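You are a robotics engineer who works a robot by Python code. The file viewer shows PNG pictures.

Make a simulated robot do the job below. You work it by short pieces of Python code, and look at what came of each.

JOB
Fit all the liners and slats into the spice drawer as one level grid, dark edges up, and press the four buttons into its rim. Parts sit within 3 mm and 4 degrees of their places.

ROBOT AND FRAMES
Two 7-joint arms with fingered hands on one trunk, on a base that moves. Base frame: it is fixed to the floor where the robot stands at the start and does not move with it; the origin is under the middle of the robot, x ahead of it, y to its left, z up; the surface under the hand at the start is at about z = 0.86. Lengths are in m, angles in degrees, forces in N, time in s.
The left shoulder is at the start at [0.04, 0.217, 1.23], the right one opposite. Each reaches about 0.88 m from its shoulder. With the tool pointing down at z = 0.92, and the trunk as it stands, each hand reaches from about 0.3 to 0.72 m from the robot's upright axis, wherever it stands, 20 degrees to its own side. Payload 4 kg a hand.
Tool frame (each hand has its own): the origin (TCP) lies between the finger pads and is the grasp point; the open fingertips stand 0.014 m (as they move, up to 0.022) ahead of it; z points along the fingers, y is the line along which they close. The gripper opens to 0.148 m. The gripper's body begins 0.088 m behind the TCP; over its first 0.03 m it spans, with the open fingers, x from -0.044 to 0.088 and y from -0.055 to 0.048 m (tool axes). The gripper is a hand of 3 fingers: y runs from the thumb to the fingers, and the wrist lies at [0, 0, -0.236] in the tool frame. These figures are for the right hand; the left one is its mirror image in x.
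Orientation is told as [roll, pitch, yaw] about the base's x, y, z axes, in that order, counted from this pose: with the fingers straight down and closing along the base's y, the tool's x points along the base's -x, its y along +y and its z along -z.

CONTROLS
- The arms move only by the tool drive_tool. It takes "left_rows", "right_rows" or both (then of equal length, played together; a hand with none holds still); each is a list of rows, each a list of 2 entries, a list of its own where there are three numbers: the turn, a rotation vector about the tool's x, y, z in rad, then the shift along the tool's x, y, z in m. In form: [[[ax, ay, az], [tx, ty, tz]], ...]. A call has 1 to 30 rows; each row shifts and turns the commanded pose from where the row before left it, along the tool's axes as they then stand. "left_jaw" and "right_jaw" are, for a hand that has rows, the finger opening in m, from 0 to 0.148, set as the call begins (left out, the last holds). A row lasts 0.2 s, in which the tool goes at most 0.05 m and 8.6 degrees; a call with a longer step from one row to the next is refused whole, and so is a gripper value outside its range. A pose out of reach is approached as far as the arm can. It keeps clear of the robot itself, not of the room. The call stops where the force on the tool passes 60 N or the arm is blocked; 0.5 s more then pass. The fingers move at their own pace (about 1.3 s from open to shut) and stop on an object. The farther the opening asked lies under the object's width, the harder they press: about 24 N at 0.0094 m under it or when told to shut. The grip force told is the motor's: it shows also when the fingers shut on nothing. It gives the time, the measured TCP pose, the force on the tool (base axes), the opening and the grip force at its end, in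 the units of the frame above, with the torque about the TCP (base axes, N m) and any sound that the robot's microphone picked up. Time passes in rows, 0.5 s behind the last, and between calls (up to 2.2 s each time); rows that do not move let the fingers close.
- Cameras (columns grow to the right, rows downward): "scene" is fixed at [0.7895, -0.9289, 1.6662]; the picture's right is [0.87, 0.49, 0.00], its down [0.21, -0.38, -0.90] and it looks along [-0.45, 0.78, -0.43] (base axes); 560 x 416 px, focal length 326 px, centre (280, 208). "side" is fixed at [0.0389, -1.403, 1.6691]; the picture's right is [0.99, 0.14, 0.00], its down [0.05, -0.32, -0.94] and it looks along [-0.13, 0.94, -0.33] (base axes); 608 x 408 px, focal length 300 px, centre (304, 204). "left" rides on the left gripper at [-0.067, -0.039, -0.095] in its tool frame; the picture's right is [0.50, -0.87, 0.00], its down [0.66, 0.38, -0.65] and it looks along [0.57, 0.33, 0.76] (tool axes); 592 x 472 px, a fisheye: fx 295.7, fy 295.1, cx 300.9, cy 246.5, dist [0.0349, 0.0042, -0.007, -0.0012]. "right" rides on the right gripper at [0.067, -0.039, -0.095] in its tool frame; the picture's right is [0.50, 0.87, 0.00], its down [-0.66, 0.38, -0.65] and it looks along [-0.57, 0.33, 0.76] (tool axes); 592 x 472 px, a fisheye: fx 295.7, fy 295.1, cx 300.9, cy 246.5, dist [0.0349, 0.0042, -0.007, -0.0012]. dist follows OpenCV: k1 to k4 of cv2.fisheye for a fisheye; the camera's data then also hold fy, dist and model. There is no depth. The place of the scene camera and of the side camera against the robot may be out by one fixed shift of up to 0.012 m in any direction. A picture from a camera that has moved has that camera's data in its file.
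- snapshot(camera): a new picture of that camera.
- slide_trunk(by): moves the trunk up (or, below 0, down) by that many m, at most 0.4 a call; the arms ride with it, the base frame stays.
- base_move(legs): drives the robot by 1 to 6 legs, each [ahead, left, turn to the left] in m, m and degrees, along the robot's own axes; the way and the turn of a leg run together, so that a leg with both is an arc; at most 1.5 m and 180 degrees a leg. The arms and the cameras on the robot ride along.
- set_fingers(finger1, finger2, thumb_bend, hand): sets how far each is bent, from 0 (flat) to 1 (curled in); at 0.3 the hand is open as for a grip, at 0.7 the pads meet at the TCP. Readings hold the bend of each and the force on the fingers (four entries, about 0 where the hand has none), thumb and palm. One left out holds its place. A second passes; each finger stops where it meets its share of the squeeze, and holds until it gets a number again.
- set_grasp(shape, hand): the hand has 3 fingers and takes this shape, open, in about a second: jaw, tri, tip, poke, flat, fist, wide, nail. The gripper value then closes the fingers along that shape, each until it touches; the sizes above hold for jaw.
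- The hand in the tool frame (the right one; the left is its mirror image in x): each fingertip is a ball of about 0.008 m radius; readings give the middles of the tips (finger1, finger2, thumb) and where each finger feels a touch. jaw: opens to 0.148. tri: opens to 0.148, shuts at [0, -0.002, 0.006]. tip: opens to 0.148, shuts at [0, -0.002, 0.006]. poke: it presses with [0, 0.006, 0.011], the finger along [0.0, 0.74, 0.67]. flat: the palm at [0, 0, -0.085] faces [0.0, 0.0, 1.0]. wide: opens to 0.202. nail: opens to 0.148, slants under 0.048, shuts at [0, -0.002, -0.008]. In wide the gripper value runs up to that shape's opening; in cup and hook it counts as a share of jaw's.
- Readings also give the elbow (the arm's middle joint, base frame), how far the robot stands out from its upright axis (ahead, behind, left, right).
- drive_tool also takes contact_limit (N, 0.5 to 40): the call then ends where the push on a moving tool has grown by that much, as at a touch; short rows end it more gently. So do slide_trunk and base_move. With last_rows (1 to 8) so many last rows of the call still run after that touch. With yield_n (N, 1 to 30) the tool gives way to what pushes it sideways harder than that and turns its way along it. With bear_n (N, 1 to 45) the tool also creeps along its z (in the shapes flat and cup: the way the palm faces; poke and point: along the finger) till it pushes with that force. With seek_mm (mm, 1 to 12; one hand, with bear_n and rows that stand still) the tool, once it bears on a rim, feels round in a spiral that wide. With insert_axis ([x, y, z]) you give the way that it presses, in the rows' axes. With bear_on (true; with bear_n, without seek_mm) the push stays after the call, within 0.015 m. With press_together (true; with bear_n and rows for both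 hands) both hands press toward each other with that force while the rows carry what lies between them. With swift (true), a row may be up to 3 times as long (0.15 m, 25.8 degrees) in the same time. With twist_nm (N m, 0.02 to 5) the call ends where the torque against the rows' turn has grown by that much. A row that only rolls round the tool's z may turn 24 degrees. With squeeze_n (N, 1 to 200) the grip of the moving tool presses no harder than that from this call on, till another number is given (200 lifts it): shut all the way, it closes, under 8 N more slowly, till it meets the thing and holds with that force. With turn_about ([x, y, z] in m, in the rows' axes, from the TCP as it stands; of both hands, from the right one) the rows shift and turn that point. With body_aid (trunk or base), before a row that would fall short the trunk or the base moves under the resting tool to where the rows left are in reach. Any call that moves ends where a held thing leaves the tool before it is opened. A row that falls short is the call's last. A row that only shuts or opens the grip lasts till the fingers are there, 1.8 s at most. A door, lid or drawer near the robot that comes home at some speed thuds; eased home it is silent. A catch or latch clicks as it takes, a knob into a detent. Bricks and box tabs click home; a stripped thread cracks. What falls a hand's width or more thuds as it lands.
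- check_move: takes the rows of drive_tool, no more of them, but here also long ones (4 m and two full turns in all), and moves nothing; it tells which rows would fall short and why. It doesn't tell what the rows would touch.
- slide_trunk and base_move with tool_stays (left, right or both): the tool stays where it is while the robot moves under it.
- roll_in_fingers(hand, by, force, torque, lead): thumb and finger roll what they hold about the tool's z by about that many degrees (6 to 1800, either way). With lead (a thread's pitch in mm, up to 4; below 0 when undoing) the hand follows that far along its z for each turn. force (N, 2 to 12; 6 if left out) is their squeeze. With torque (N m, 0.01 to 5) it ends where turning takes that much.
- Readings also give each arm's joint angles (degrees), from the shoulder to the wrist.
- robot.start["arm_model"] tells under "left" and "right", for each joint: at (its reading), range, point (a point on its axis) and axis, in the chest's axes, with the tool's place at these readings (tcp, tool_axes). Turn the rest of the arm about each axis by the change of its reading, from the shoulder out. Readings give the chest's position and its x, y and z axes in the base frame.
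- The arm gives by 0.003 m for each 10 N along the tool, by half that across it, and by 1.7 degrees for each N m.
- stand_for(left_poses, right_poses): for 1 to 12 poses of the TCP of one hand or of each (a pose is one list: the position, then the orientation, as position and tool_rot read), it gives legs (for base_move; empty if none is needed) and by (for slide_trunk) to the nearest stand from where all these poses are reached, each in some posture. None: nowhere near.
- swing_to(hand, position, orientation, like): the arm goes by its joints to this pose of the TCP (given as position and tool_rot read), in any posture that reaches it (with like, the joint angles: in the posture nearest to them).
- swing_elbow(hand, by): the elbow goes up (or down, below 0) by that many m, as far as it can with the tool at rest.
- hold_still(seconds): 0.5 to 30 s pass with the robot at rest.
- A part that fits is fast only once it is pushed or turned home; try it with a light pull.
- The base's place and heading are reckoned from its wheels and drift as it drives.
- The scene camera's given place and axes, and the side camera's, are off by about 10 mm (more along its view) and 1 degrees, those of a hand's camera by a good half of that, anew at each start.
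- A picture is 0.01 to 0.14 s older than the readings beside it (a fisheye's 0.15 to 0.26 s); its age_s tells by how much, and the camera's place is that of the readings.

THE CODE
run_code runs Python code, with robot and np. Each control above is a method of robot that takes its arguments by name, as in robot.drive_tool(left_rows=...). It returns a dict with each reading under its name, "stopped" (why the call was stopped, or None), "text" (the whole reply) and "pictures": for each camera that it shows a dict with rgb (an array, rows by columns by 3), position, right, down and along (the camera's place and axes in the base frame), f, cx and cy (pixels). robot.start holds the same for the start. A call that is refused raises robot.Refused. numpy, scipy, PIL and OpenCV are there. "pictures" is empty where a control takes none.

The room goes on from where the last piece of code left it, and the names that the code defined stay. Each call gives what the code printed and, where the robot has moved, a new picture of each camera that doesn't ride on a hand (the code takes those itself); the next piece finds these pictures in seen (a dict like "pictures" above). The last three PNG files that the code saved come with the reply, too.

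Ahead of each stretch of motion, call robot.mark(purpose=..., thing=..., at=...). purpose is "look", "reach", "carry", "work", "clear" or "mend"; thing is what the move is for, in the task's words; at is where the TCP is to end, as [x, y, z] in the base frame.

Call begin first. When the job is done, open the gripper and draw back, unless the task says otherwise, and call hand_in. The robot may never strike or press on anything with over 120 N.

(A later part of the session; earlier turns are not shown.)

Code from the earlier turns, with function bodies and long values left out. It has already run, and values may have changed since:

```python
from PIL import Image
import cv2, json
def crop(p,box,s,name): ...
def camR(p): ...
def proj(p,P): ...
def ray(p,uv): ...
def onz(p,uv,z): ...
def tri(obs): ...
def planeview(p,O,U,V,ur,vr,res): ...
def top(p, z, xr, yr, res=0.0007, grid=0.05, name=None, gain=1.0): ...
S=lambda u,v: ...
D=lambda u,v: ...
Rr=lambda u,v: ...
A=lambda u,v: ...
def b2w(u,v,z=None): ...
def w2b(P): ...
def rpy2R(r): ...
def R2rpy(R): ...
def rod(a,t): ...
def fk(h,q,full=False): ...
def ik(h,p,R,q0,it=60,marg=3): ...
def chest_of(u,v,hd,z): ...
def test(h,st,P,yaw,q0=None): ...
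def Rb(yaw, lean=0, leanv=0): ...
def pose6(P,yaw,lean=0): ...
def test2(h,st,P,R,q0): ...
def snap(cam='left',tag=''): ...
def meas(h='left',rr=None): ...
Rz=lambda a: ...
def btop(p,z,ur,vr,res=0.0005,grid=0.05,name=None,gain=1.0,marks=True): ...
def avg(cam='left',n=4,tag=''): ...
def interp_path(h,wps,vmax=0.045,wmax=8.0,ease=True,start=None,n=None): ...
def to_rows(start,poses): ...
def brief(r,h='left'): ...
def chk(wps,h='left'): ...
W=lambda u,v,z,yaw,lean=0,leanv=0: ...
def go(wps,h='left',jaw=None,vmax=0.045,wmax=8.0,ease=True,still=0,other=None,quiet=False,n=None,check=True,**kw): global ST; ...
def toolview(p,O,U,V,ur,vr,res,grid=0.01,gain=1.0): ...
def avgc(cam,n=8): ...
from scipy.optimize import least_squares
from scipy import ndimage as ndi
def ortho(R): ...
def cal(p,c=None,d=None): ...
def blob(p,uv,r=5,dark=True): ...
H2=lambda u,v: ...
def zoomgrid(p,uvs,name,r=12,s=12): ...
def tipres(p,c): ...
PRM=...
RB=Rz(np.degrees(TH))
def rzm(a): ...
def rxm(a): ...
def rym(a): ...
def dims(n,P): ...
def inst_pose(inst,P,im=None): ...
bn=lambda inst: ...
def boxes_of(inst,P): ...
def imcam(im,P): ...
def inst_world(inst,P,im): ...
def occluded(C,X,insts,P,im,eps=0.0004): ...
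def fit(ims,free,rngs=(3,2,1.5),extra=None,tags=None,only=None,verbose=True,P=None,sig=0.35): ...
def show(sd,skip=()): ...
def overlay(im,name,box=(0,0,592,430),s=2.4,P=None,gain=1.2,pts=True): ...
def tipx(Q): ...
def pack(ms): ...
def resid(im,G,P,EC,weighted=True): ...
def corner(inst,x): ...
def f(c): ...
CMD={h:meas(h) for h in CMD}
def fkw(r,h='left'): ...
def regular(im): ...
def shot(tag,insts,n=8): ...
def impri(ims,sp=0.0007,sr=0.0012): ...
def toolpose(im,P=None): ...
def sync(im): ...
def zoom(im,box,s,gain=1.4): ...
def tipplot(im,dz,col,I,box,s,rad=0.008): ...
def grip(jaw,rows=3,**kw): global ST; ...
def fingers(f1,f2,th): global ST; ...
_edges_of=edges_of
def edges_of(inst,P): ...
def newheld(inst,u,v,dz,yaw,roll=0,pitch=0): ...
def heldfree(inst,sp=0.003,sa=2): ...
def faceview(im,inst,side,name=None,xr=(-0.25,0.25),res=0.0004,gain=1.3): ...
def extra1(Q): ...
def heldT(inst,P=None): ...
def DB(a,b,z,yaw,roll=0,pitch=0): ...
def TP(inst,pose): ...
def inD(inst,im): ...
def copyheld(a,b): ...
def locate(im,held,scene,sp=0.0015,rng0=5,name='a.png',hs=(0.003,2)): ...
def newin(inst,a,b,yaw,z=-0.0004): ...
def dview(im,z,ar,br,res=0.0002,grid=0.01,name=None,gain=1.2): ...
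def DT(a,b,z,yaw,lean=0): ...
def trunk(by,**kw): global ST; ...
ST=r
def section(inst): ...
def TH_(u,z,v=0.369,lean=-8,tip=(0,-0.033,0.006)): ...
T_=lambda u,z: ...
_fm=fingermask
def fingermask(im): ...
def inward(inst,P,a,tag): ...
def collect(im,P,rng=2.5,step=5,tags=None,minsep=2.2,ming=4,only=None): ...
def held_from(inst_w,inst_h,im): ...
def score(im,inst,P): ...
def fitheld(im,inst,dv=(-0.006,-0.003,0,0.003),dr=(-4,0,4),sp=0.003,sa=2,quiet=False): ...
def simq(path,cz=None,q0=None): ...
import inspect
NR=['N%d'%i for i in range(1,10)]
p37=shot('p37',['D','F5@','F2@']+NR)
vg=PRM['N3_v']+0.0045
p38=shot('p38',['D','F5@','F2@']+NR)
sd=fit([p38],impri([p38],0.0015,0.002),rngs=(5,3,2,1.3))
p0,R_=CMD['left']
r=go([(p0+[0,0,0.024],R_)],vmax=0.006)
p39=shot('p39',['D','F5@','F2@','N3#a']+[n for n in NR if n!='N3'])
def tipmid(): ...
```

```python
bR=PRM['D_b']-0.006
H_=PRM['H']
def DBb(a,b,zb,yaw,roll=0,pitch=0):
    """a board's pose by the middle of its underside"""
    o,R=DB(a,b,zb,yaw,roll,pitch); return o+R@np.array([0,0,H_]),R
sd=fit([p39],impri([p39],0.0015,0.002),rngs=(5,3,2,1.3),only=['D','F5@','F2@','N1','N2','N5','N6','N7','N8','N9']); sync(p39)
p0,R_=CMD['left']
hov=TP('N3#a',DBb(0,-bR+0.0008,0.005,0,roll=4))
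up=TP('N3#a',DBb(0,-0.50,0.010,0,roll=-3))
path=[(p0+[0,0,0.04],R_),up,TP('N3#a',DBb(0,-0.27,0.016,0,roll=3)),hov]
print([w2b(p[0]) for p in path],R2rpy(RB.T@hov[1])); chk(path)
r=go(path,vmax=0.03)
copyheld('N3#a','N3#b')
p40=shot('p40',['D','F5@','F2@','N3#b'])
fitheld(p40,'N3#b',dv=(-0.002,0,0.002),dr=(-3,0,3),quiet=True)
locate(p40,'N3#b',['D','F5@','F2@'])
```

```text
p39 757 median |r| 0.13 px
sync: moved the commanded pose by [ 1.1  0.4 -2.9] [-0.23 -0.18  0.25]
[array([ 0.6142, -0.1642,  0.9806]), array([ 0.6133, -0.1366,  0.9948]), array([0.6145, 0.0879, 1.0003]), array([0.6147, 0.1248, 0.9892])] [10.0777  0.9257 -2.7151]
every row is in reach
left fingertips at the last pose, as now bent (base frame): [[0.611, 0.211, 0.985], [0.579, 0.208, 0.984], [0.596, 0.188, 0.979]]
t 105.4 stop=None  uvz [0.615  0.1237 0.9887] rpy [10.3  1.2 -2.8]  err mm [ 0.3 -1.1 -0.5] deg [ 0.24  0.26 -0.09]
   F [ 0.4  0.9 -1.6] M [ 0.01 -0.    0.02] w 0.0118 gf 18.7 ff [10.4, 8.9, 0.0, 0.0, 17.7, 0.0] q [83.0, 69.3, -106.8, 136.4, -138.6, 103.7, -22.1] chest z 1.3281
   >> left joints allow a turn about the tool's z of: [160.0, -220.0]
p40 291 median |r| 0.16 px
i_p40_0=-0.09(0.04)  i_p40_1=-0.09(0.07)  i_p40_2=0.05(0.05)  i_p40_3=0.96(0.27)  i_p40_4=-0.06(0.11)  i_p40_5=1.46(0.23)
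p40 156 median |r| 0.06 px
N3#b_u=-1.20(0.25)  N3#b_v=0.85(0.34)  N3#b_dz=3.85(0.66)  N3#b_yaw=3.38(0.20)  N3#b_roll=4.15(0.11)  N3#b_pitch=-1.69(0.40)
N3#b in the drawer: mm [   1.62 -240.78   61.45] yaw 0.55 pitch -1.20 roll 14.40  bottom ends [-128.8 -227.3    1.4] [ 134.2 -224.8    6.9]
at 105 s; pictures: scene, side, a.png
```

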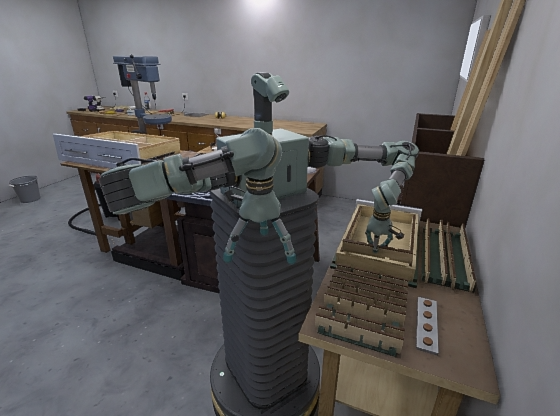

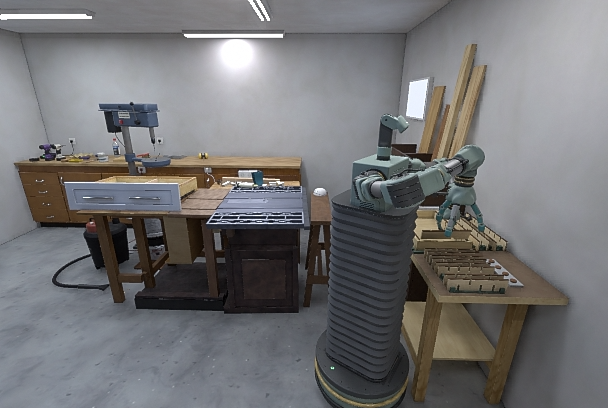

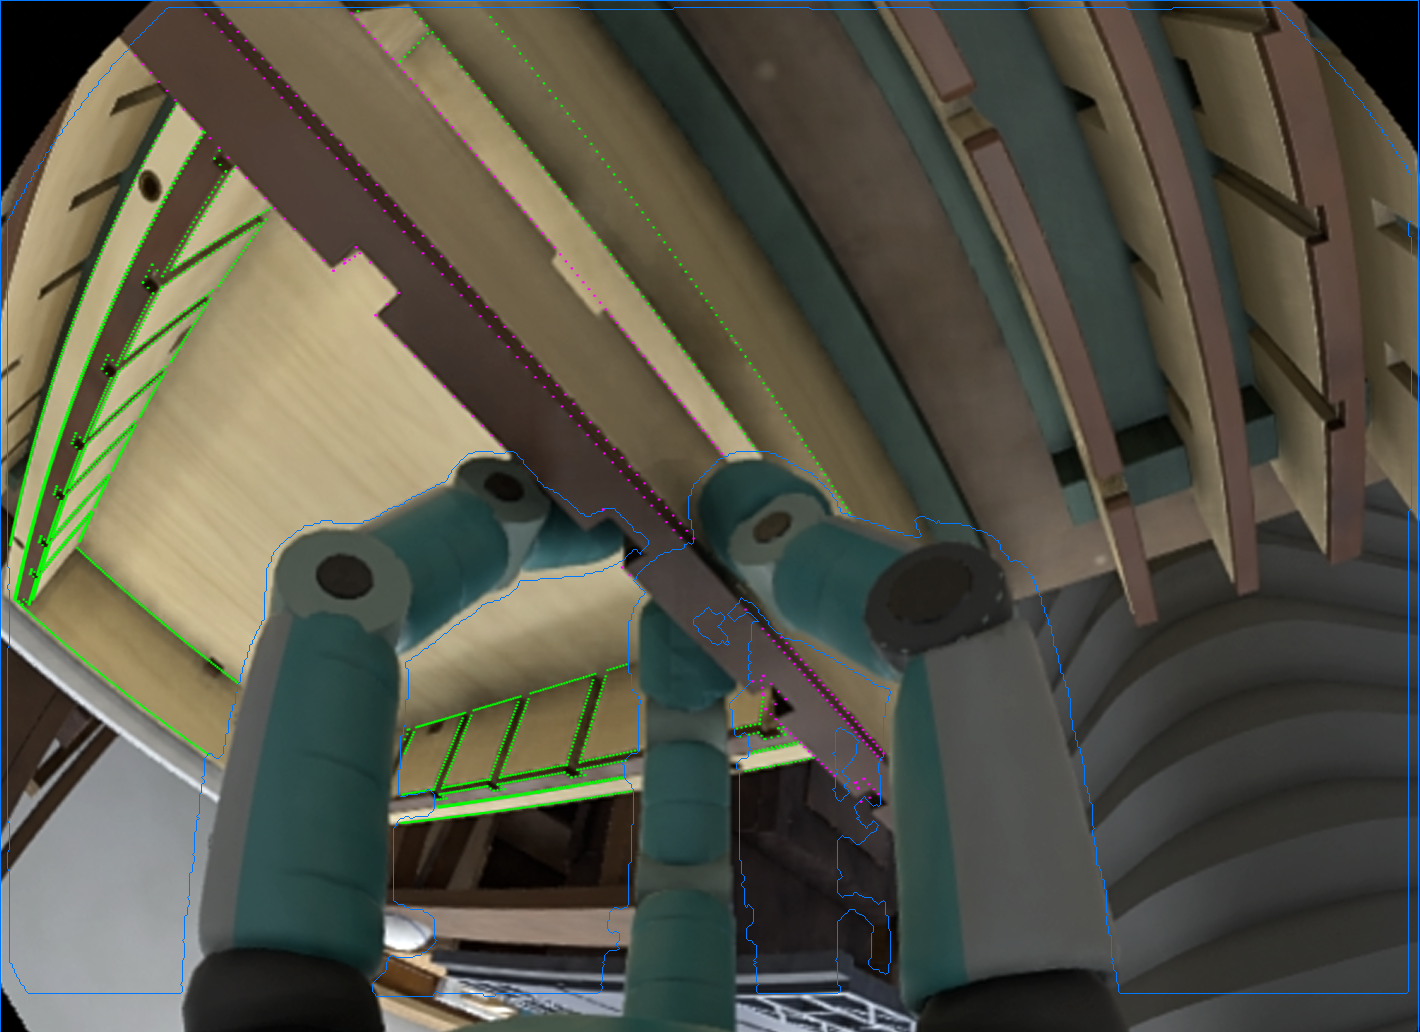

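```python
def fingermask(im):
    m=_fm(im); rgb=ndi.gaussian_filter(im['rgb'].astype(float),(0.7,0.7,0)); R_,G_,B_=rgb.transpose(2,0,1)
    warm=((R_>G_*1.04)&(G_>B_*1.17))|((R_>G_*1.085)&(R_>B_*1.02))
    F=m&~warm; F=ndi.binary_opening(F,iterations=2)
    lab,n=ndi.label(F); sz=ndi.sum(F,lab,range(1,n+1))
    for i in range(n):
        if sz[i]<400: F[lab==i+1]=False
    F=ndi.binary_closing(np.pad(F,8,mode='edge'),iterations=3)[8:-8,8:-8]
    lab,n=ndi.label(~F); sz=ndi.sum(~F,lab,range(1,n+1)); inside=ndi.mean(m,lab,range(1,n+1))
    for i in range(n):
        if sz[i]<1500 and inside[i]>0.97: F[lab==i+1]=True
    F=ndi.binary_dilation(F,iterations=3)&ndi.binary_dilation(m,iterations=1)
    F[415:]=True; yy,xx=np.mgrid[:472,:592]; F[np.hypot(xx-300.9,yy-246.5)>335]=True; F[:4]=True; F[:,:4]=True; F[:,-4:]=True
    return F
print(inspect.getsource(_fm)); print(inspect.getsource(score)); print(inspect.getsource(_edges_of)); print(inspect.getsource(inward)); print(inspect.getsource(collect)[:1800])
p40['mask']=fingermask(p40)
PRM['N3#b_dz']=0.0068; PRM['N3#b_pitch']=-0.5; PRM['N3#b_v']=-0.0005; PRM['N3#b_yaw']=2.7
fitheld(p40,'N3#b',dv=(-0.001,0,0.001),dr=(-1,0,1)); inD('N3#b',p40); overlay(p40,'a.png',box=(30,0,400,380),s=3.2,gain=1.7)
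```

```text
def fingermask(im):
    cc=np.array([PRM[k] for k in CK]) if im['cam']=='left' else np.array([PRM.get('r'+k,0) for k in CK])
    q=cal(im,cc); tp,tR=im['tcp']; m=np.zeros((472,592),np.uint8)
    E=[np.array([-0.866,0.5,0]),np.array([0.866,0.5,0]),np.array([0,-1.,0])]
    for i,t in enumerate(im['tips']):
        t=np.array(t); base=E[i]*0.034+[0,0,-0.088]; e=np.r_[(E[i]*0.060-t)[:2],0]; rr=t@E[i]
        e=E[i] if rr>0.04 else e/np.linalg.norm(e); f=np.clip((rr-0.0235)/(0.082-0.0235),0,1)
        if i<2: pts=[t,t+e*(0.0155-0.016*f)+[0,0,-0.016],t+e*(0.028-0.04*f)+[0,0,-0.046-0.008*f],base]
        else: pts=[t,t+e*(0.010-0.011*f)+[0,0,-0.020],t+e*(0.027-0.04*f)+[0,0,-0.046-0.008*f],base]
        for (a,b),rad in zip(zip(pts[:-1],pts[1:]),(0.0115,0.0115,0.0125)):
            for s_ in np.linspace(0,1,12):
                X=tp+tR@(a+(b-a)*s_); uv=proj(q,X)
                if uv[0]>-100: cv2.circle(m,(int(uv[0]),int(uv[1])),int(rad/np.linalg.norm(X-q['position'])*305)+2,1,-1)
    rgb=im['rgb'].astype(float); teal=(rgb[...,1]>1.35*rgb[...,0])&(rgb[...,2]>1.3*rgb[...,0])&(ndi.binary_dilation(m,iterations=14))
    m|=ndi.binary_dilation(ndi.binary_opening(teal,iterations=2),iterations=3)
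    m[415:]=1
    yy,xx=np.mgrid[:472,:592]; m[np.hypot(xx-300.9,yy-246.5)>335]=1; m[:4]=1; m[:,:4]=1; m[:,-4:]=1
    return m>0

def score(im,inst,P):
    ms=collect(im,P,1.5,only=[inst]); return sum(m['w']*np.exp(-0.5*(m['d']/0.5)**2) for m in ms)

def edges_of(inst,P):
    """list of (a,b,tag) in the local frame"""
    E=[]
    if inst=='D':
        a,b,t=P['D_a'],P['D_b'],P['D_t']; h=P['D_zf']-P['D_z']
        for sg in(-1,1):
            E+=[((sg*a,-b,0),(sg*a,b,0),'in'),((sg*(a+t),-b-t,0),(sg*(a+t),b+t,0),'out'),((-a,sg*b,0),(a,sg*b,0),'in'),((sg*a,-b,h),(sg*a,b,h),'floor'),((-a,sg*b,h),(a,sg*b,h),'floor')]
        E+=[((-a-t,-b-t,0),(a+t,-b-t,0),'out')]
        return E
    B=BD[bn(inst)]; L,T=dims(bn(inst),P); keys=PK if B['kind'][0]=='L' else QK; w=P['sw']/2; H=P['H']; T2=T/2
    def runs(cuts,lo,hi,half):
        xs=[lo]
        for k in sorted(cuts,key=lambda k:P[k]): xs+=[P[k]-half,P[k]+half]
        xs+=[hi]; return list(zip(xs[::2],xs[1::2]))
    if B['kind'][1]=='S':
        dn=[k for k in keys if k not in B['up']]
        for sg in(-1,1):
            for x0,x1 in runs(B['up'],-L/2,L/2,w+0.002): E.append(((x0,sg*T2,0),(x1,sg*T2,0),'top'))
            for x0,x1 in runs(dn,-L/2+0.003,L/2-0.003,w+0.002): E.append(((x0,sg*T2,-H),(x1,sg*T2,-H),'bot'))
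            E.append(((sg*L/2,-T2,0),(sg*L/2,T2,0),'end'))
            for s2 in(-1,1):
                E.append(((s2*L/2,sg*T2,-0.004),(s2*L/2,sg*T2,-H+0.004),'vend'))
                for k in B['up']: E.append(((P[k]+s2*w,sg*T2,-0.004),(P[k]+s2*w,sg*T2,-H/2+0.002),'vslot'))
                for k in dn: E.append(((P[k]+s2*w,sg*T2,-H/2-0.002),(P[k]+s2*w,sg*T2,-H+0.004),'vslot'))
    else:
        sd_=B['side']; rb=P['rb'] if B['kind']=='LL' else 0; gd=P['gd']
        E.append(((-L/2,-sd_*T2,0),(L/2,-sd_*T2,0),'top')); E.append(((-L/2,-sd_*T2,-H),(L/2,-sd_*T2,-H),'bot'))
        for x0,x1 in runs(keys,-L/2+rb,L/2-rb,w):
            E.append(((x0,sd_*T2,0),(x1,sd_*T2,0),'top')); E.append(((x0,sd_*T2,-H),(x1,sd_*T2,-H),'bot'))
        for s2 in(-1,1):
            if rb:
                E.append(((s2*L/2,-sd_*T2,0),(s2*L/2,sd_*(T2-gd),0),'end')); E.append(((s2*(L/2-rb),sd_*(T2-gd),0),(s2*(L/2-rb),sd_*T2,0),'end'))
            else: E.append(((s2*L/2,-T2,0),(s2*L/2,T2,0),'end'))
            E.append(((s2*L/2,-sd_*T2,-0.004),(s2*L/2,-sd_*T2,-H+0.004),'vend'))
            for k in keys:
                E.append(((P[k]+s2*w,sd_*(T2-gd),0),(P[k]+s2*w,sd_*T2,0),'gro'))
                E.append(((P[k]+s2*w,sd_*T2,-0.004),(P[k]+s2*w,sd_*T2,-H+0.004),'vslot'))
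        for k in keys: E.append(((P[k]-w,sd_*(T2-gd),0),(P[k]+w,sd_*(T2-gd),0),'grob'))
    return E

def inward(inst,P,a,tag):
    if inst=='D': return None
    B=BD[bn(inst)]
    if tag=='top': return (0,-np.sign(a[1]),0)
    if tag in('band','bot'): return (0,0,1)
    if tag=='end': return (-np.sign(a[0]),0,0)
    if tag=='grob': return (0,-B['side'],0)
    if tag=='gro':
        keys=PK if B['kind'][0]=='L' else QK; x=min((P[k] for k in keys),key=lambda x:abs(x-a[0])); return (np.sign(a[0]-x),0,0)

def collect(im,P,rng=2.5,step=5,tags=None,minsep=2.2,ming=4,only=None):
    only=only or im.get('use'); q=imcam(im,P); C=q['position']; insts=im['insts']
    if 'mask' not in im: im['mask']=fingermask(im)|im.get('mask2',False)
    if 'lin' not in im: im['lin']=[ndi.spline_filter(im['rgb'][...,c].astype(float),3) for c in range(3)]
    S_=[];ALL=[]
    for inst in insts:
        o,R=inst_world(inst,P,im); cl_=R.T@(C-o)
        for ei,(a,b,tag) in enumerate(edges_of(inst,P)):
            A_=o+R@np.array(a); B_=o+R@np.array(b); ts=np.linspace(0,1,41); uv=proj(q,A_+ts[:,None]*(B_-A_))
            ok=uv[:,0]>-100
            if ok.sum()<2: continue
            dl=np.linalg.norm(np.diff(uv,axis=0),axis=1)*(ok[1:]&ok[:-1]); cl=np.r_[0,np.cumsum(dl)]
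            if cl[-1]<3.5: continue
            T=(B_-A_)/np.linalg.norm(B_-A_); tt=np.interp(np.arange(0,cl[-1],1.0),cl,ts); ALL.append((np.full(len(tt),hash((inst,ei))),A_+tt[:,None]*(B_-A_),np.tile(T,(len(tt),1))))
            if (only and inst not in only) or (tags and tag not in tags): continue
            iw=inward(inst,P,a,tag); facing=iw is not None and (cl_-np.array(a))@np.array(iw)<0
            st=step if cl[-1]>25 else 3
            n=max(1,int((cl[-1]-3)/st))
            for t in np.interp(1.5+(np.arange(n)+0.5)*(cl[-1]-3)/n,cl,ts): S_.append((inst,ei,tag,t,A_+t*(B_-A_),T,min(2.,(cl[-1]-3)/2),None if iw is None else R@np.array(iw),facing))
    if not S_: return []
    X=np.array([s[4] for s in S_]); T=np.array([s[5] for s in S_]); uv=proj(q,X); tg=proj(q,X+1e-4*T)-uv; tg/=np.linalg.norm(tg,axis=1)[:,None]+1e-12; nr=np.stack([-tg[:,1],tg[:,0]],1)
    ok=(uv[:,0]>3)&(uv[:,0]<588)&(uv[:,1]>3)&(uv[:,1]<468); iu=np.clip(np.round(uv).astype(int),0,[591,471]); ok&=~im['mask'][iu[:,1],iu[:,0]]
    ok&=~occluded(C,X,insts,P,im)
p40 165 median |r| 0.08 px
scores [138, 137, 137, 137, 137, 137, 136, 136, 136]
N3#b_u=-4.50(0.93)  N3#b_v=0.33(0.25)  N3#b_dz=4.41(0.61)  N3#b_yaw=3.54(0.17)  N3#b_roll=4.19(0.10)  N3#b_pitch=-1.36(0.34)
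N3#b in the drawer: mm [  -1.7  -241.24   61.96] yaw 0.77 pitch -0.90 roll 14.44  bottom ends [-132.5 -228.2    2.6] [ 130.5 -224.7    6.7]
at 105 s; pictures: a.png
```

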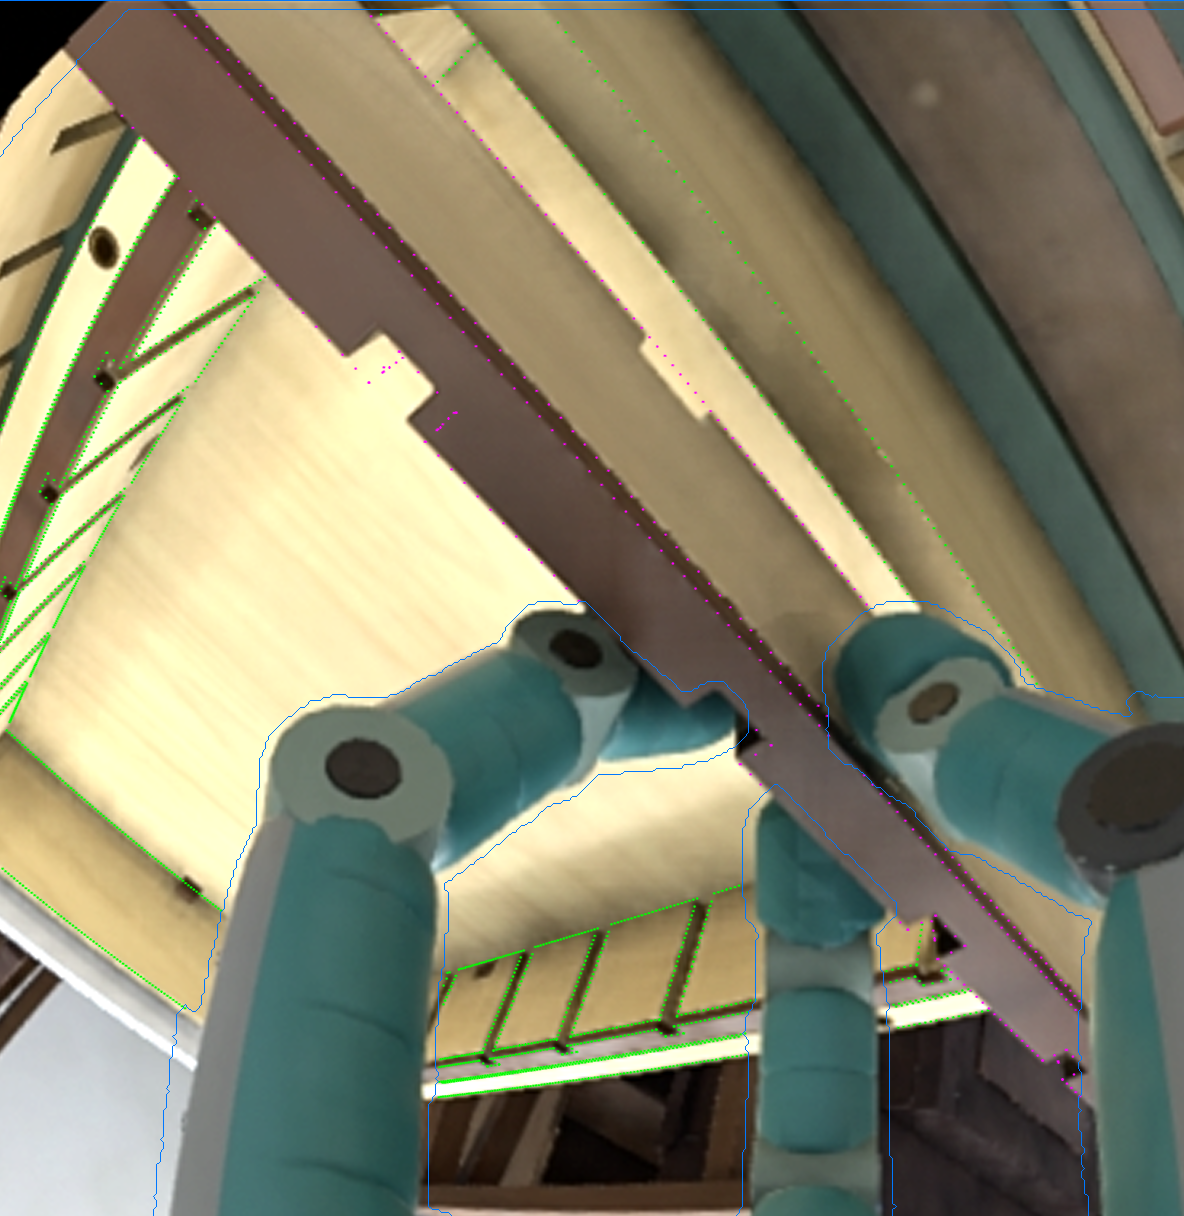

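```python
def collect2(im,P,inst,rl,rs):
    a=collect(im,P,rl,only=[inst],tags=('top','bot','band','grob')); b=collect(im,P,rs,only=[inst],tags=('gro','end','vend','vslot'))
    for m in b: m['w']*=2.0
    return a+b
def fit2(im,inst,free,steps=((2,10,2.0),(2,6,1.0),(2,3,0.5),(1.5,1.5,0.35)),P=None):
    P=PRM if P is None else P; ks=list(free); x00=np.array([P[k] for k in ks]); sg=np.array([free[k] for k in ks])
    for rl,rs,sig in steps:
        G=pack(collect2(im,P,inst,rl,rs))
        def f(z):
            Q=dict(P); Q.update(zip(ks,x00+z*sg)); r=resid(im,G,Q,{})/sig
            return np.r_[np.sign(r)*np.sqrt(np.log1p(r**2))*0.5*sig/0.35,z]
        s=least_squares(f,(np.array([P[k] for k in ks])-x00)/sg,method='trf',max_nfev=25,x_scale='jac'); P.update(zip(ks,map(float,x00+s.x*sg)))
    ms=collect2(im,P,inst,1.5,1.5); sc_=sum(m['w']*np.exp(-0.5*(m['d']/0.5)**2) for m in ms)
    return dict(zip(ks,np.sqrt(np.diag(np.linalg.inv(s.jac.T@s.jac)))*sg)),sc_,sum(m['tag'] in('gro','end','vend','vslot') for m in ms)
def refine(im,inst,du=(-0.003,0,0.003),quiet=False):
    base={k:PRM[k] for k in heldfree(inst)}; res=[]
    for a in du:
        P=dict(PRM); P.update(base); P[inst+'_u']+=a
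        sd,sc_,n=fit2(im,inst,heldfree(inst,0.004,3),P=P); res.append((sc_,n,{k:P[k] for k in base},sd))
    res.sort(key=lambda x:-x[0]); PRM.update(res[0][2])
    if not quiet: print('scores',[(round(x[0]),x[1]) for x in res]); show(res[0][3])
refine(p40,'N3#b'); inD('N3#b',p40); overlay(p40,'a.png',box=(30,0,400,380),s=3.2,gain=1.7)
```

```text
scores [(142, 7), (142, 7), (139, 8)]
N3#b_u=-2.91(0.39)  N3#b_v=0.09(0.17)  N3#b_dz=5.14(0.35)  N3#b_yaw=3.80(0.09)  N3#b_roll=4.20(0.11)  N3#b_pitch=-0.82(0.17)
N3#b in the drawer: mm [  -0.12 -241.67   62.61] yaw 1.12 pitch -0.42 roll 14.45  bottom ends [-131.5 -229.5    4.3] [ 131.5 -224.3    6.2]
at 105 s; pictures: a.png
```

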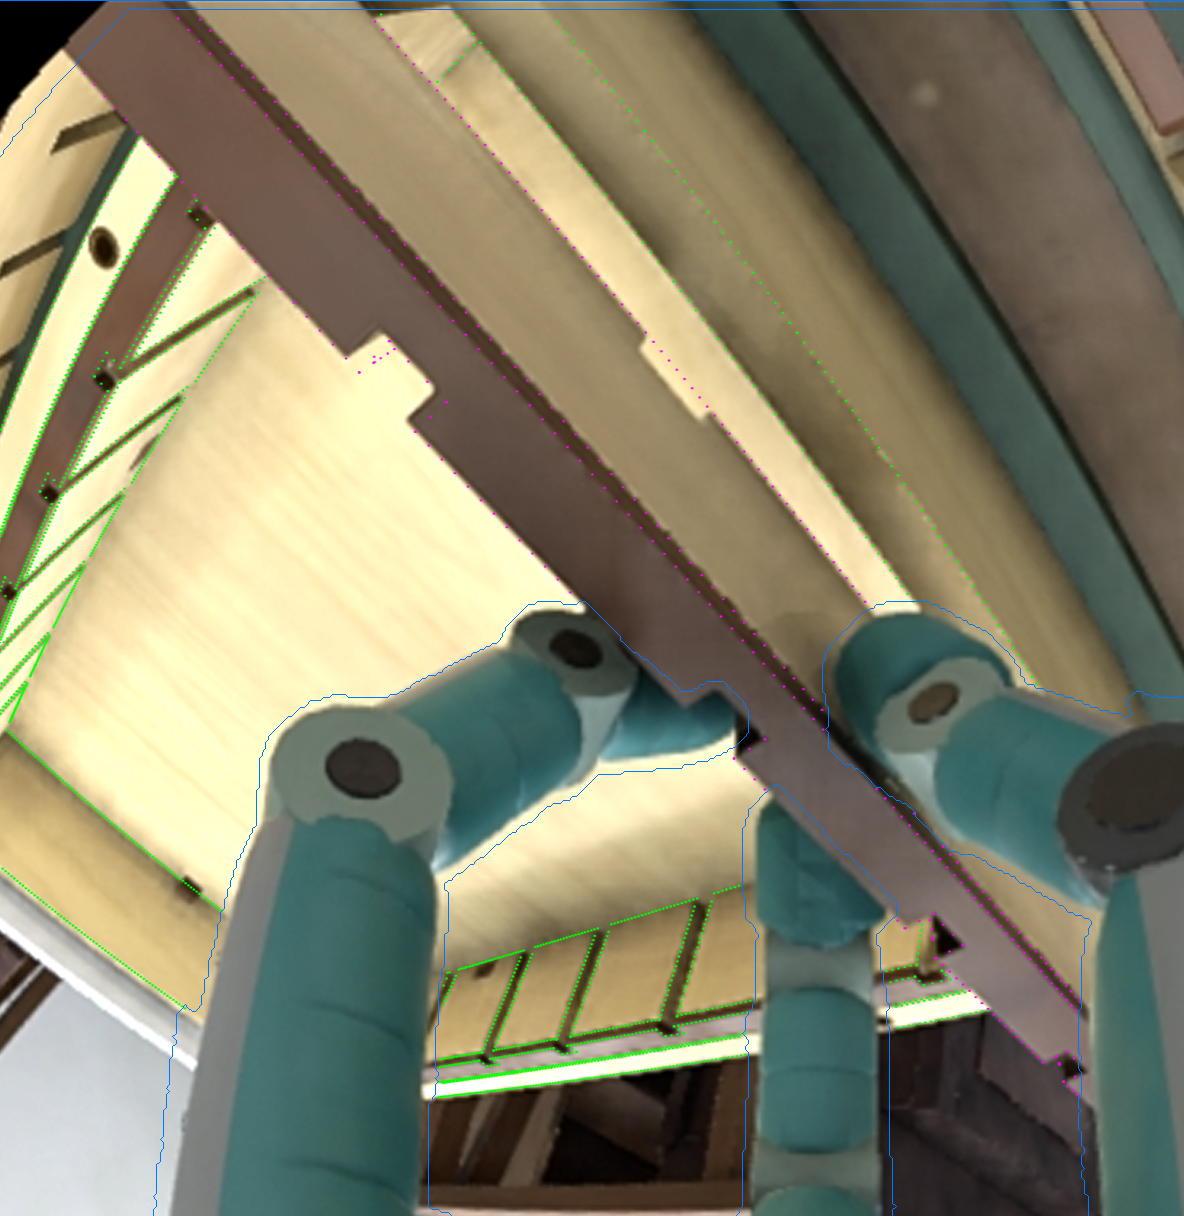

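```python
def fit2(im,inst,free,steps=((2,10,2.0),(2,6,1.0),(2,3,0.5),(1.5,1.5,0.35)),P=None,wl=0.3):
    P=PRM if P is None else P; ks=list(free); x00=np.array([P[k] for k in ks]); sg=np.array([free[k] for k in ks])
    for rl,rs,sig in steps:
        ms=collect2(im,P,inst,rl,rs); G=pack(ms); wt=np.array([1.0 if m['tag'] in('gro','end','vend','vslot') else wl for m in ms])*np.array([min(1,m['w']) for m in ms])
        def f(z):
            Q=dict(P); Q.update(zip(ks,x00+z*sg)); r=resid(im,G,Q,{},False)/sig
            return np.r_[np.sign(r)*np.sqrt(np.log1p(r**2))*wt*sig/0.25,z]
        s=least_squares(f,(np.array([P[k] for k in ks])-x00)/sg,method='trf',max_nfev=25,x_scale='jac'); P.update(zip(ks,map(float,x00+s.x*sg)))
    ms=collect2(im,P,inst,1.5,1.5); sc_=sum((m['w'] if m['tag'] in('gro','end','vend','vslot') else 0.3*m['w'])*np.exp(-0.5*(m['d']/0.5)**2) for m in ms); im['ms']=ms
    return dict(zip(ks,np.sqrt(np.diag(np.linalg.inv(s.jac.T@s.jac)))*sg)),sc_,sum(m['tag'] in('gro','end','vend','vslot') for m in ms)
refine(p40,'N3#b'); inD('N3#b',p40); overlay(p40,'a.png',box=(30,0,400,380),s=3.2,gain=1.7)
ms=collect2(p40,PRM,'N3#b',1.5,3)
for m in ms:
    if m['tag'] in('gro','end','vend','vslot'): print(m['tag'],m['ei'],np.round(m['uv'],1),round(m['d'],2),round(m['w'],1))
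for ei in sorted({m['ei'] for m in ms}):
    d=[m['d'] for m in ms if m['ei']==ei]; print(ei,[m['tag'] for m in ms if m['ei']==ei][0],len(d),np.round(d[::max(1,len(d)//8)],2))
```

```text
scores [(45, 11), (45, 11), (45, 11)]
N3#b_u=-1.18(0.05)  N3#b_v=-1.37(0.11)  N3#b_dz=7.44(0.13)  N3#b_yaw=3.42(0.08)  N3#b_roll=5.13(0.11)  N3#b_pitch=-1.66(0.13)
N3#b in the drawer: mm [   1.57 -243.6    64.59] yaw 0.60 pitch -1.18 roll 15.37  bottom ends [-128.9 -229.3    4.8] [ 134.1 -226.5   10.2]
gro 14 [366.5 336.1] -0.02 2.0
gro 16 [329.  296.6] -0.12 2.0
gro 16 [325.9 298.1] -0.06 2.0
vslot 17 [321.4 289.4] 0.25 2.0
gro 20 [165.3 125.3] -2.14 0.9
gro 20 [161.3 126.3] -0.1 2.0
gro 20 [160.  130.2] -1.99 1.1
gro 24 [360.3 330. ] 0.01 2.0
gro 26 [319.2 286.3] 0.66 1.3
gro 26 [316.1 288.2] 0.41 2.0
gro 30 [145.  103.6] 0.58 0.9
vslot 31 [145.9 106.5] -0.15 2.0
0 top 61 [-0.81 -1.33 -1.5  -1.28 -1.44 -1.53 -1.44 -1.5  -1.36]
1 bot 43 [-0.05  0.01 -0.04  0.04  0.04 -0.01 -0.07  0.06  0.05]
4 top 4 [-0.37  0.2  -0.02 -0.17]
6 top 3 [0.1  0.23 0.16]
8 top 14 [0.04 0.1  0.14 0.15 0.12 0.16 0.18 0.09 0.13 0.2  0.23 0.25 0.17 0.19]
10 top 22 [ 0.12  0.2   0.    0.01  0.11  0.12 -0.9   0.24  0.4   0.2   0.13]
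14 gro 1 [-0.02]
16 gro 2 [-0.12 -0.06]
17 vslot 1 [0.25]
20 gro 3 [-2.14 -0.1  -1.99]
24 gro 1 [0.01]
26 gro 2 [0.66 0.41]
30 gro 1 [0.58]
31 vslot 1 [-0.15]
32 grob 1 [-0.61]
33 grob 2 [-0.75 -0.58]
34 grob 1 [-0.52]
35 grob 4 [-0.12 -0.12 -0.13 -0.25]
36 band 2 [-0.65 -0.48]
at 105 s; pictures: a.png
```

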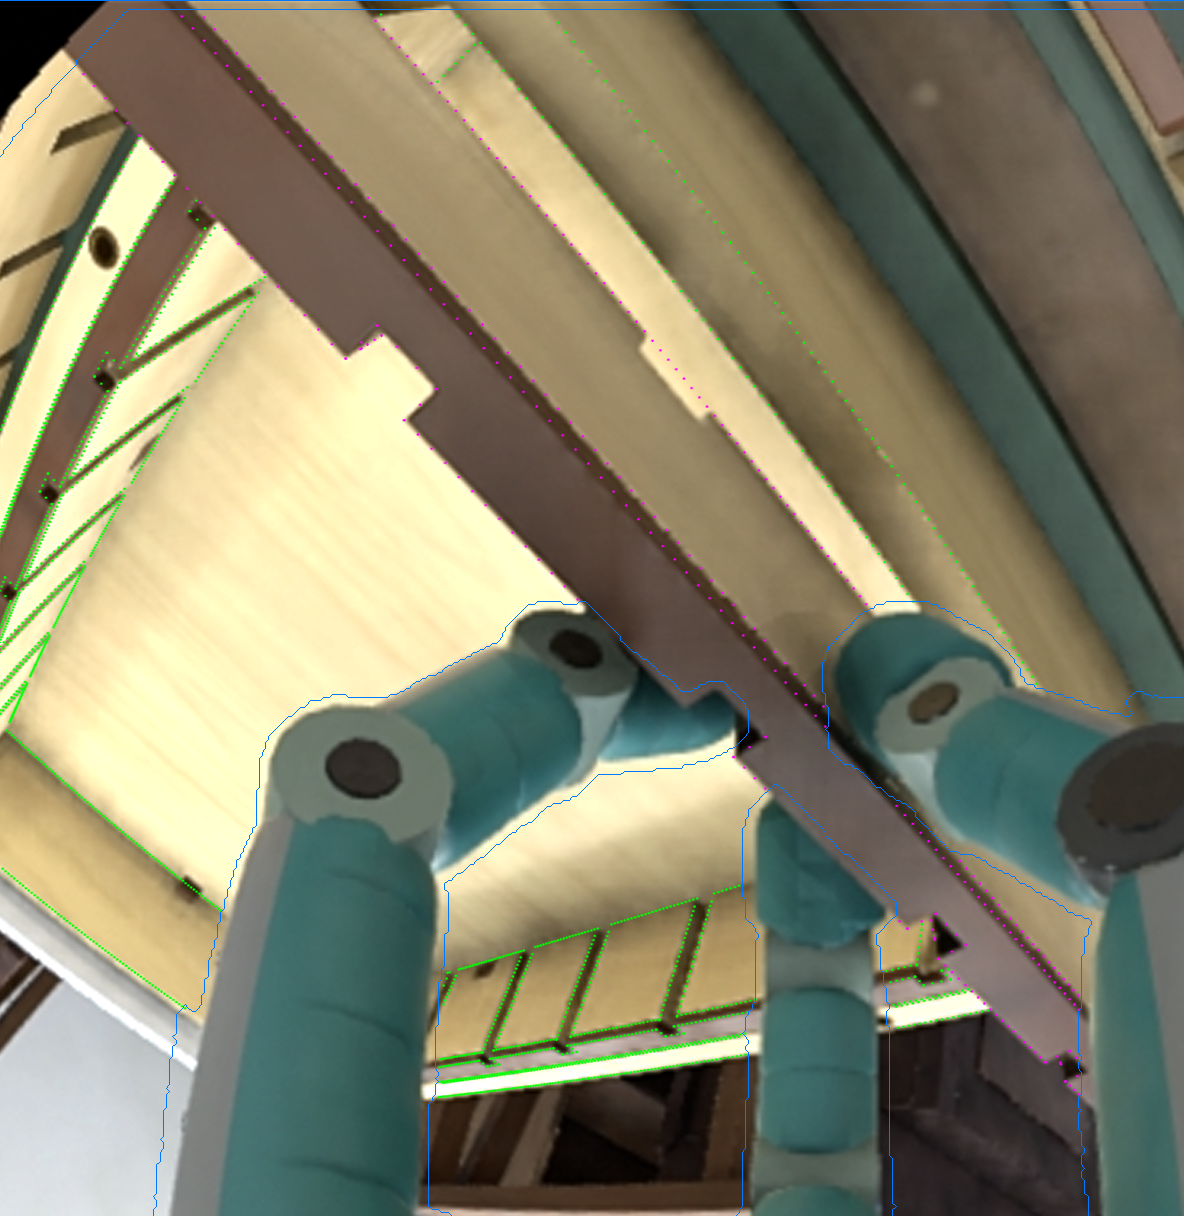

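```python
def profile(im,inst,x,rng=(-0.012,0.02)):
    o,R=inst_world(inst,PRM,im); q=imcam(im,PRM); L,T=dims(bn(inst),PRM)
    a=proj(q,o+R@np.array([x,T/2,0])); b=proj(q,o+R@np.array([x,-T/2,0])); tg=proj(q,o+R@np.array([x+0.001,0,0]))-proj(q,o+R@np.array([x,0,0])); tg/=np.linalg.norm(tg); n=np.array([tg[1],-tg[0]])
    if n@(b-a)<0: n=-n
    s=np.arange(-8,n@(b-a)+12,0.5); pts=a+s[:,None,None]*n+np.linspace(-5,5,11)[None,:,None]*tg
    pr=np.stack([ndi.map_coordinates(im['rgb'][...,c].astype(float),[pts[...,1],pts[...,0]],order=3).mean(1) for c in range(3)],1)
    return s,pr,n@(b-a),n@(proj(q,o+R@np.array([x,-T/2,-PRM['bd']]))-a)
img=np.full((600,1400,3),255,np.uint8)
for j,(im_,inst,x) in enumerate([(p40,'N3#b',0.05),(p38,'N3',0.05)]):
    s,pr,w,wb=profile(im_,inst,x); print(inst,'model width',w,wb)
    for c,col in enumerate([(255,0,0),(0,160,0),(0,0,255)]):
        cv2.polylines(img,[np.stack([(s+8)*22,300*(j+1)-pr[:,c]*1.2],1).astype(np.int32)],False,col,1)
    for v in(0,w,wb): cv2.line(img,(int((v+8)*22),300*j),(int((v+8)*22),300*j+300),(0,0,0),1)
Image.fromarray(img).save('a.png')
```

```text
N3#b model width 32.006830582912805 36.47914650080122
N3 model width 31.665805714190256 36.22115905536921
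at 105 s; pictures: a.png
```

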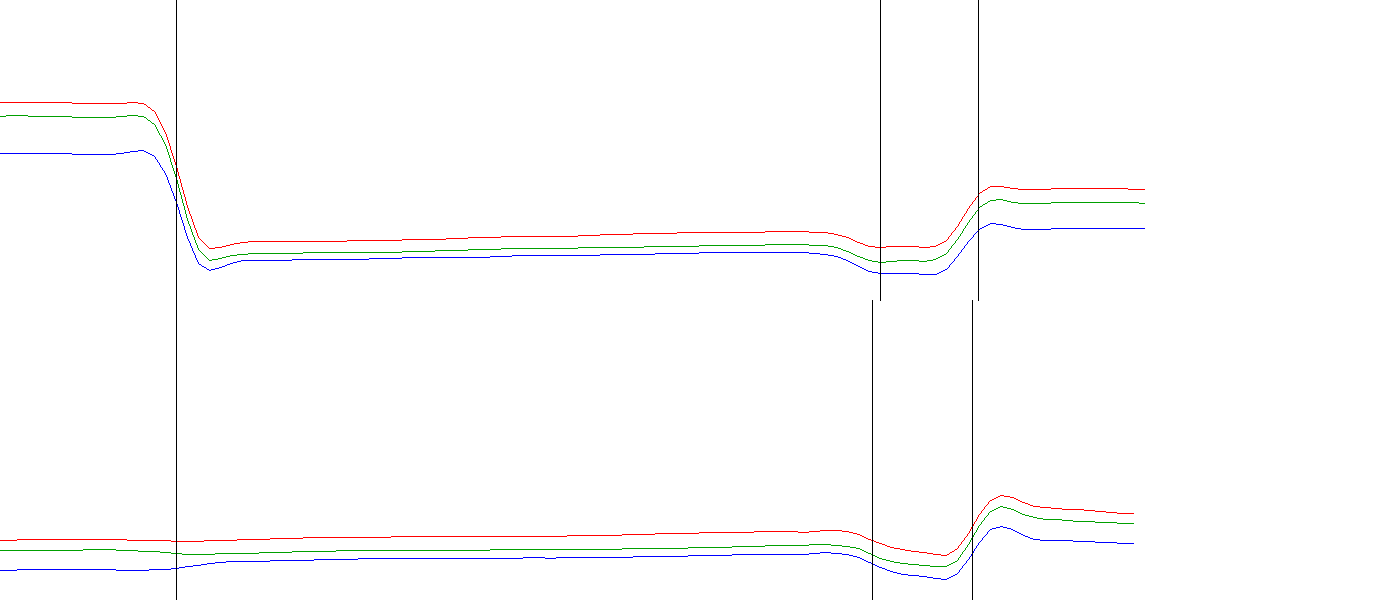

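```python
sync(p40)
hov=TP('N3#b',DBb(0,-bR+0.0008,0.0035,0,roll=4))
print(w2b(hov[0]),R2rpy(RB.T@hov[1]))
r=go([hov],vmax=0.01,wmax=3)
copyheld('N3#b','N3#c')
p41=shot('p41',['D','F5@','F2@','N3#c'])
def see(im,held,scene,name='a.png',multi=True,box=(0,0,592,430),s=2.4):
    if multi: fitheld(im,held,dv=(-0.002,0,0.002),dr=(-4,0,4),quiet=True,sp=0.002,sa=1)
    sd=fit([im],impri([im],0.0015,0.002),rngs=(5,3,2,1.3),only=scene); show(sd)
    refine(im,held,du=(-0.002,0,0.002)); inD(held,im); overlay(im,name,box=box,s=s,gain=1.4)
see(p41,'N3#c',['D','F5@','F2@'])
print(r['left_fingertips'])
```

```text
sync: moved the commanded pose by [ 1.8 -0.8  1.1] [ 0.13  0.13 -0.07]
[0.6149 0.1298 0.9878] [-1.2254  1.5873 -3.7657]
t 106.8 stop=None  uvz [0.6146 0.1297 0.987 ] rpy [-1.4  1.8 -4.1]  err mm [-0.3 -0.1 -0.8] deg [-0.16  0.22 -0.33]
   F [ 0.5  0.2 -0.8] M [-0.02 -0.01  0.  ] w 0.0118 gf 18.5 ff [10.5, 8.9, 0.0, 0.0, 17.5, 0.0] q [79.5, 79.9, -103.7, 137.5, -133.5, 87.9, -25.9] chest z 1.3281
   >> left joints allow a turn about the tool's z of: [150.0, -200.0]
p41 300 median |r| 0.24 px
i_p41_0=0.18(0.06)  i_p41_1=-0.08(0.08)  i_p41_2=0.05(0.05)  i_p41_3=0.01(0.27)  i_p41_4=-1.57(0.09)  i_p41_5=3.68(0.28)
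scores [(50, 9), (50, 8), (47, 8)]
N3#c_u=-1.21(0.05)  N3#c_v=-0.84(0.12)  N3#c_dz=6.85(0.16)  N3#c_yaw=3.83(0.14)  N3#c_roll=4.70(0.13)  N3#c_pitch=-0.82(0.26)
N3#c in the drawer: mm [  -0.63 -236.72   64.32] yaw 0.10 pitch 0.93 roll 3.52  bottom ends [-133.1 -233.3    7.4] [ 129.9 -232.9    3.1]
[[-0.0158, 0.01, 0.0056], [0.016, 0.0088, 0.0067], [0.0004, -0.0127, 0.0079]]
at 107 s; pictures: scene, side, a.png
```

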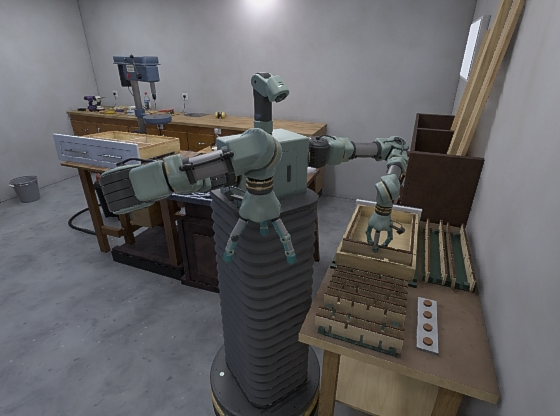

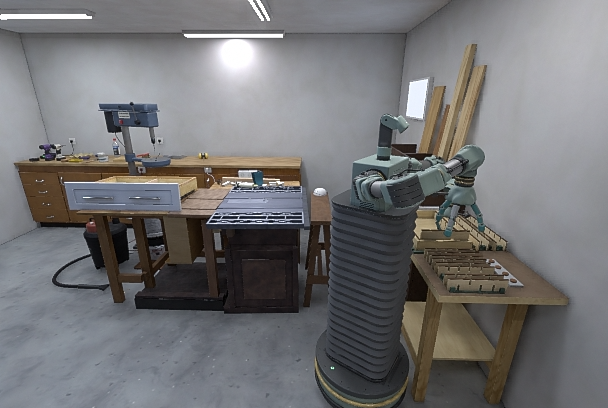

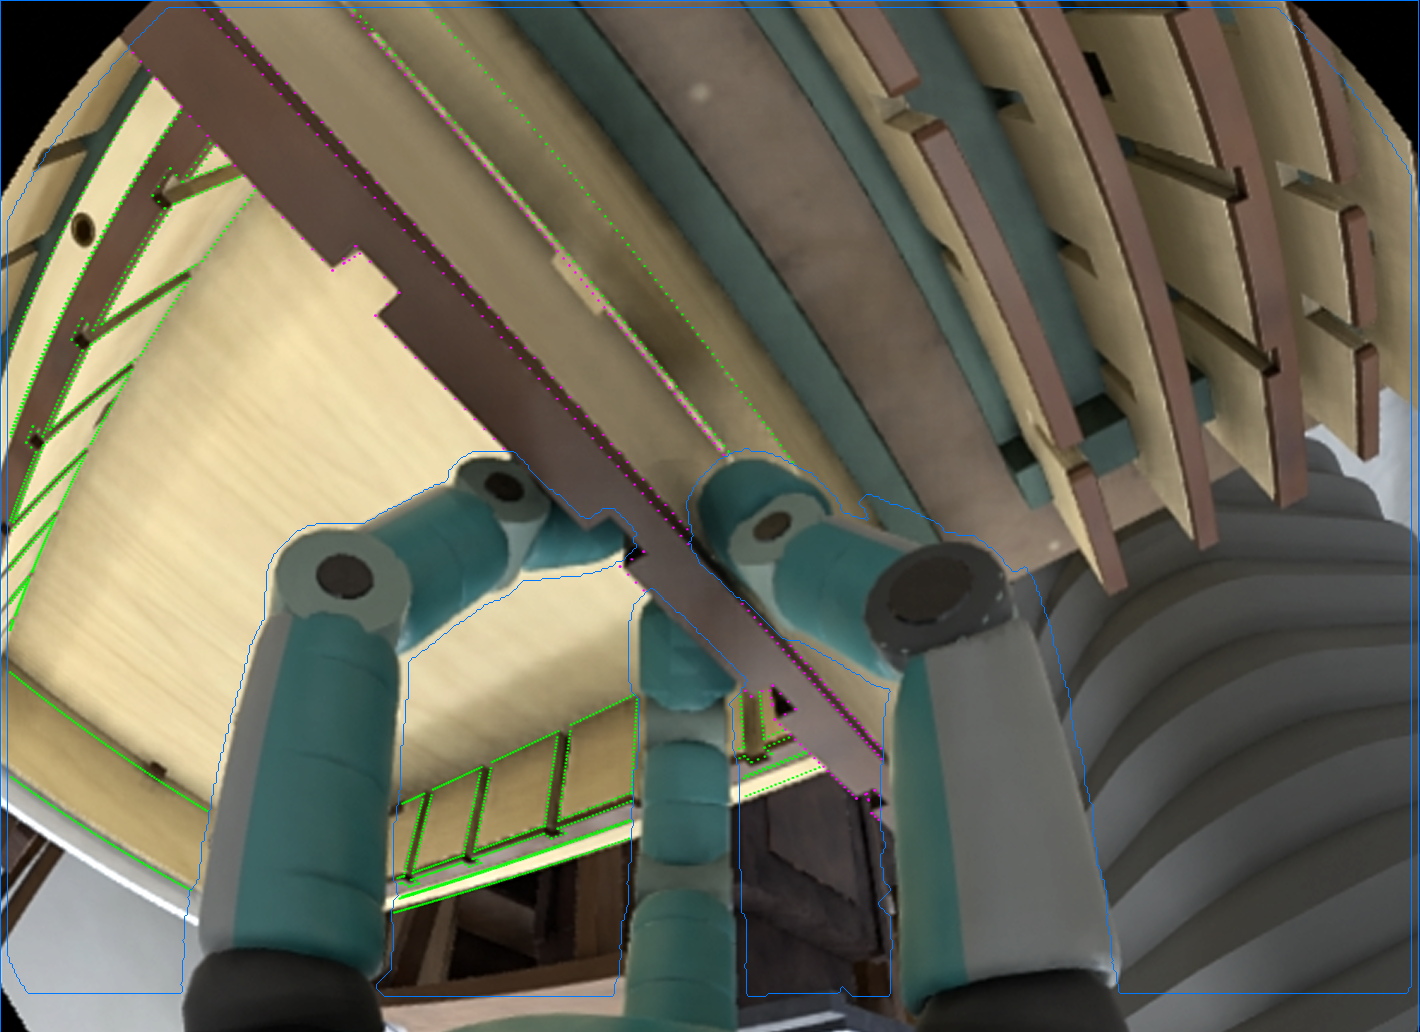

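```python
for k in heldfree('N3#c'): PRM[k]=(PRM[k]+PRM[k.replace('#c','#b')])/2
inD('N3#c',p41); sync(p41)
I_='N3#c'
path=[TP(I_,DBb(0,-0.2318,0.002,0,roll=4)),TP(I_,DBb(0,-0.2318,-0.0012,0,roll=4)),TP(I_,DBb(0,-0.2333,-0.002,0,roll=4)),TP(I_,DBb(0,-0.2330,-0.006,0,roll=3)),TP(I_,DBb(0,-0.2327,-0.012,0,roll=1))]
r=go(path,vmax=0.0018,wmax=1,contact_limit=5,ease=False)
copyheld('N3#c','N3#d')
p42=shot('p42',['D','F5@','F2@','N3#d'])
see(p42,'N3#d',['D','F5@','F2@'])
print(r['left_fingertips'])
```

```text
N3#c in the drawer: mm [  -0.63 -236.98   64.62] yaw -0.10 pitch 0.51 roll 3.73  bottom ends [-132.7 -232.9    6.7] [ 130.4 -233.4    4.4]
sync: moved the commanded pose by [-0.6 -0.9  2.4] [-0.06  0.08 -0.29]
t 109.4 stop=None  uvz [0.6153 0.1335 0.9694] rpy [-4.  1. -4.]  err mm [ 0.3  1.8 -3.4] deg [-0.02  0.02  0.01]
   F [ 1.2 -0.3 -1.7] M [ 0.01 -0.03 -0.01] w 0.0115 gf 18.7 ff [10.7, 8.9, 0.0, 0.0, 17.4, 0.1] q [75.9, 81.5, -104.4, 136.7, -135.1, 81.1, -24.5] chest z 1.3281
   >> left joints allow a turn about the tool's z of: [150.0, -200.0]
p42 313 median |r| 0.14 px
i_p42_0=0.13(0.04)  i_p42_1=0.08(0.07)  i_p42_2=0.09(0.04)  i_p42_3=0.91(0.22)  i_p42_4=-2.67(0.08)  i_p42_5=2.36(0.17)
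scores [(46, 10), (46, 10), (45, 10)]
N3#d_u=-1.33(0.05)  N3#d_v=-1.34(0.10)  N3#d_dz=7.50(0.17)  N3#d_yaw=3.63(0.12)  N3#d_roll=1.62(0.75)  N3#d_pitch=-1.64(0.18)
N3#d in the drawer: mm [   0.17 -234.54   45.73] yaw 0.03 pitch -0.34 roll -2.15  bottom ends [-131.  -236.8  -14.2] [ 132.1 -236.7  -12.6]
[[-0.0158, 0.01, 0.0056], [0.016, 0.0088, 0.0067], [0.0004, -0.0127, 0.0079]]
at 109 s; pictures: scene, side, a.png
```

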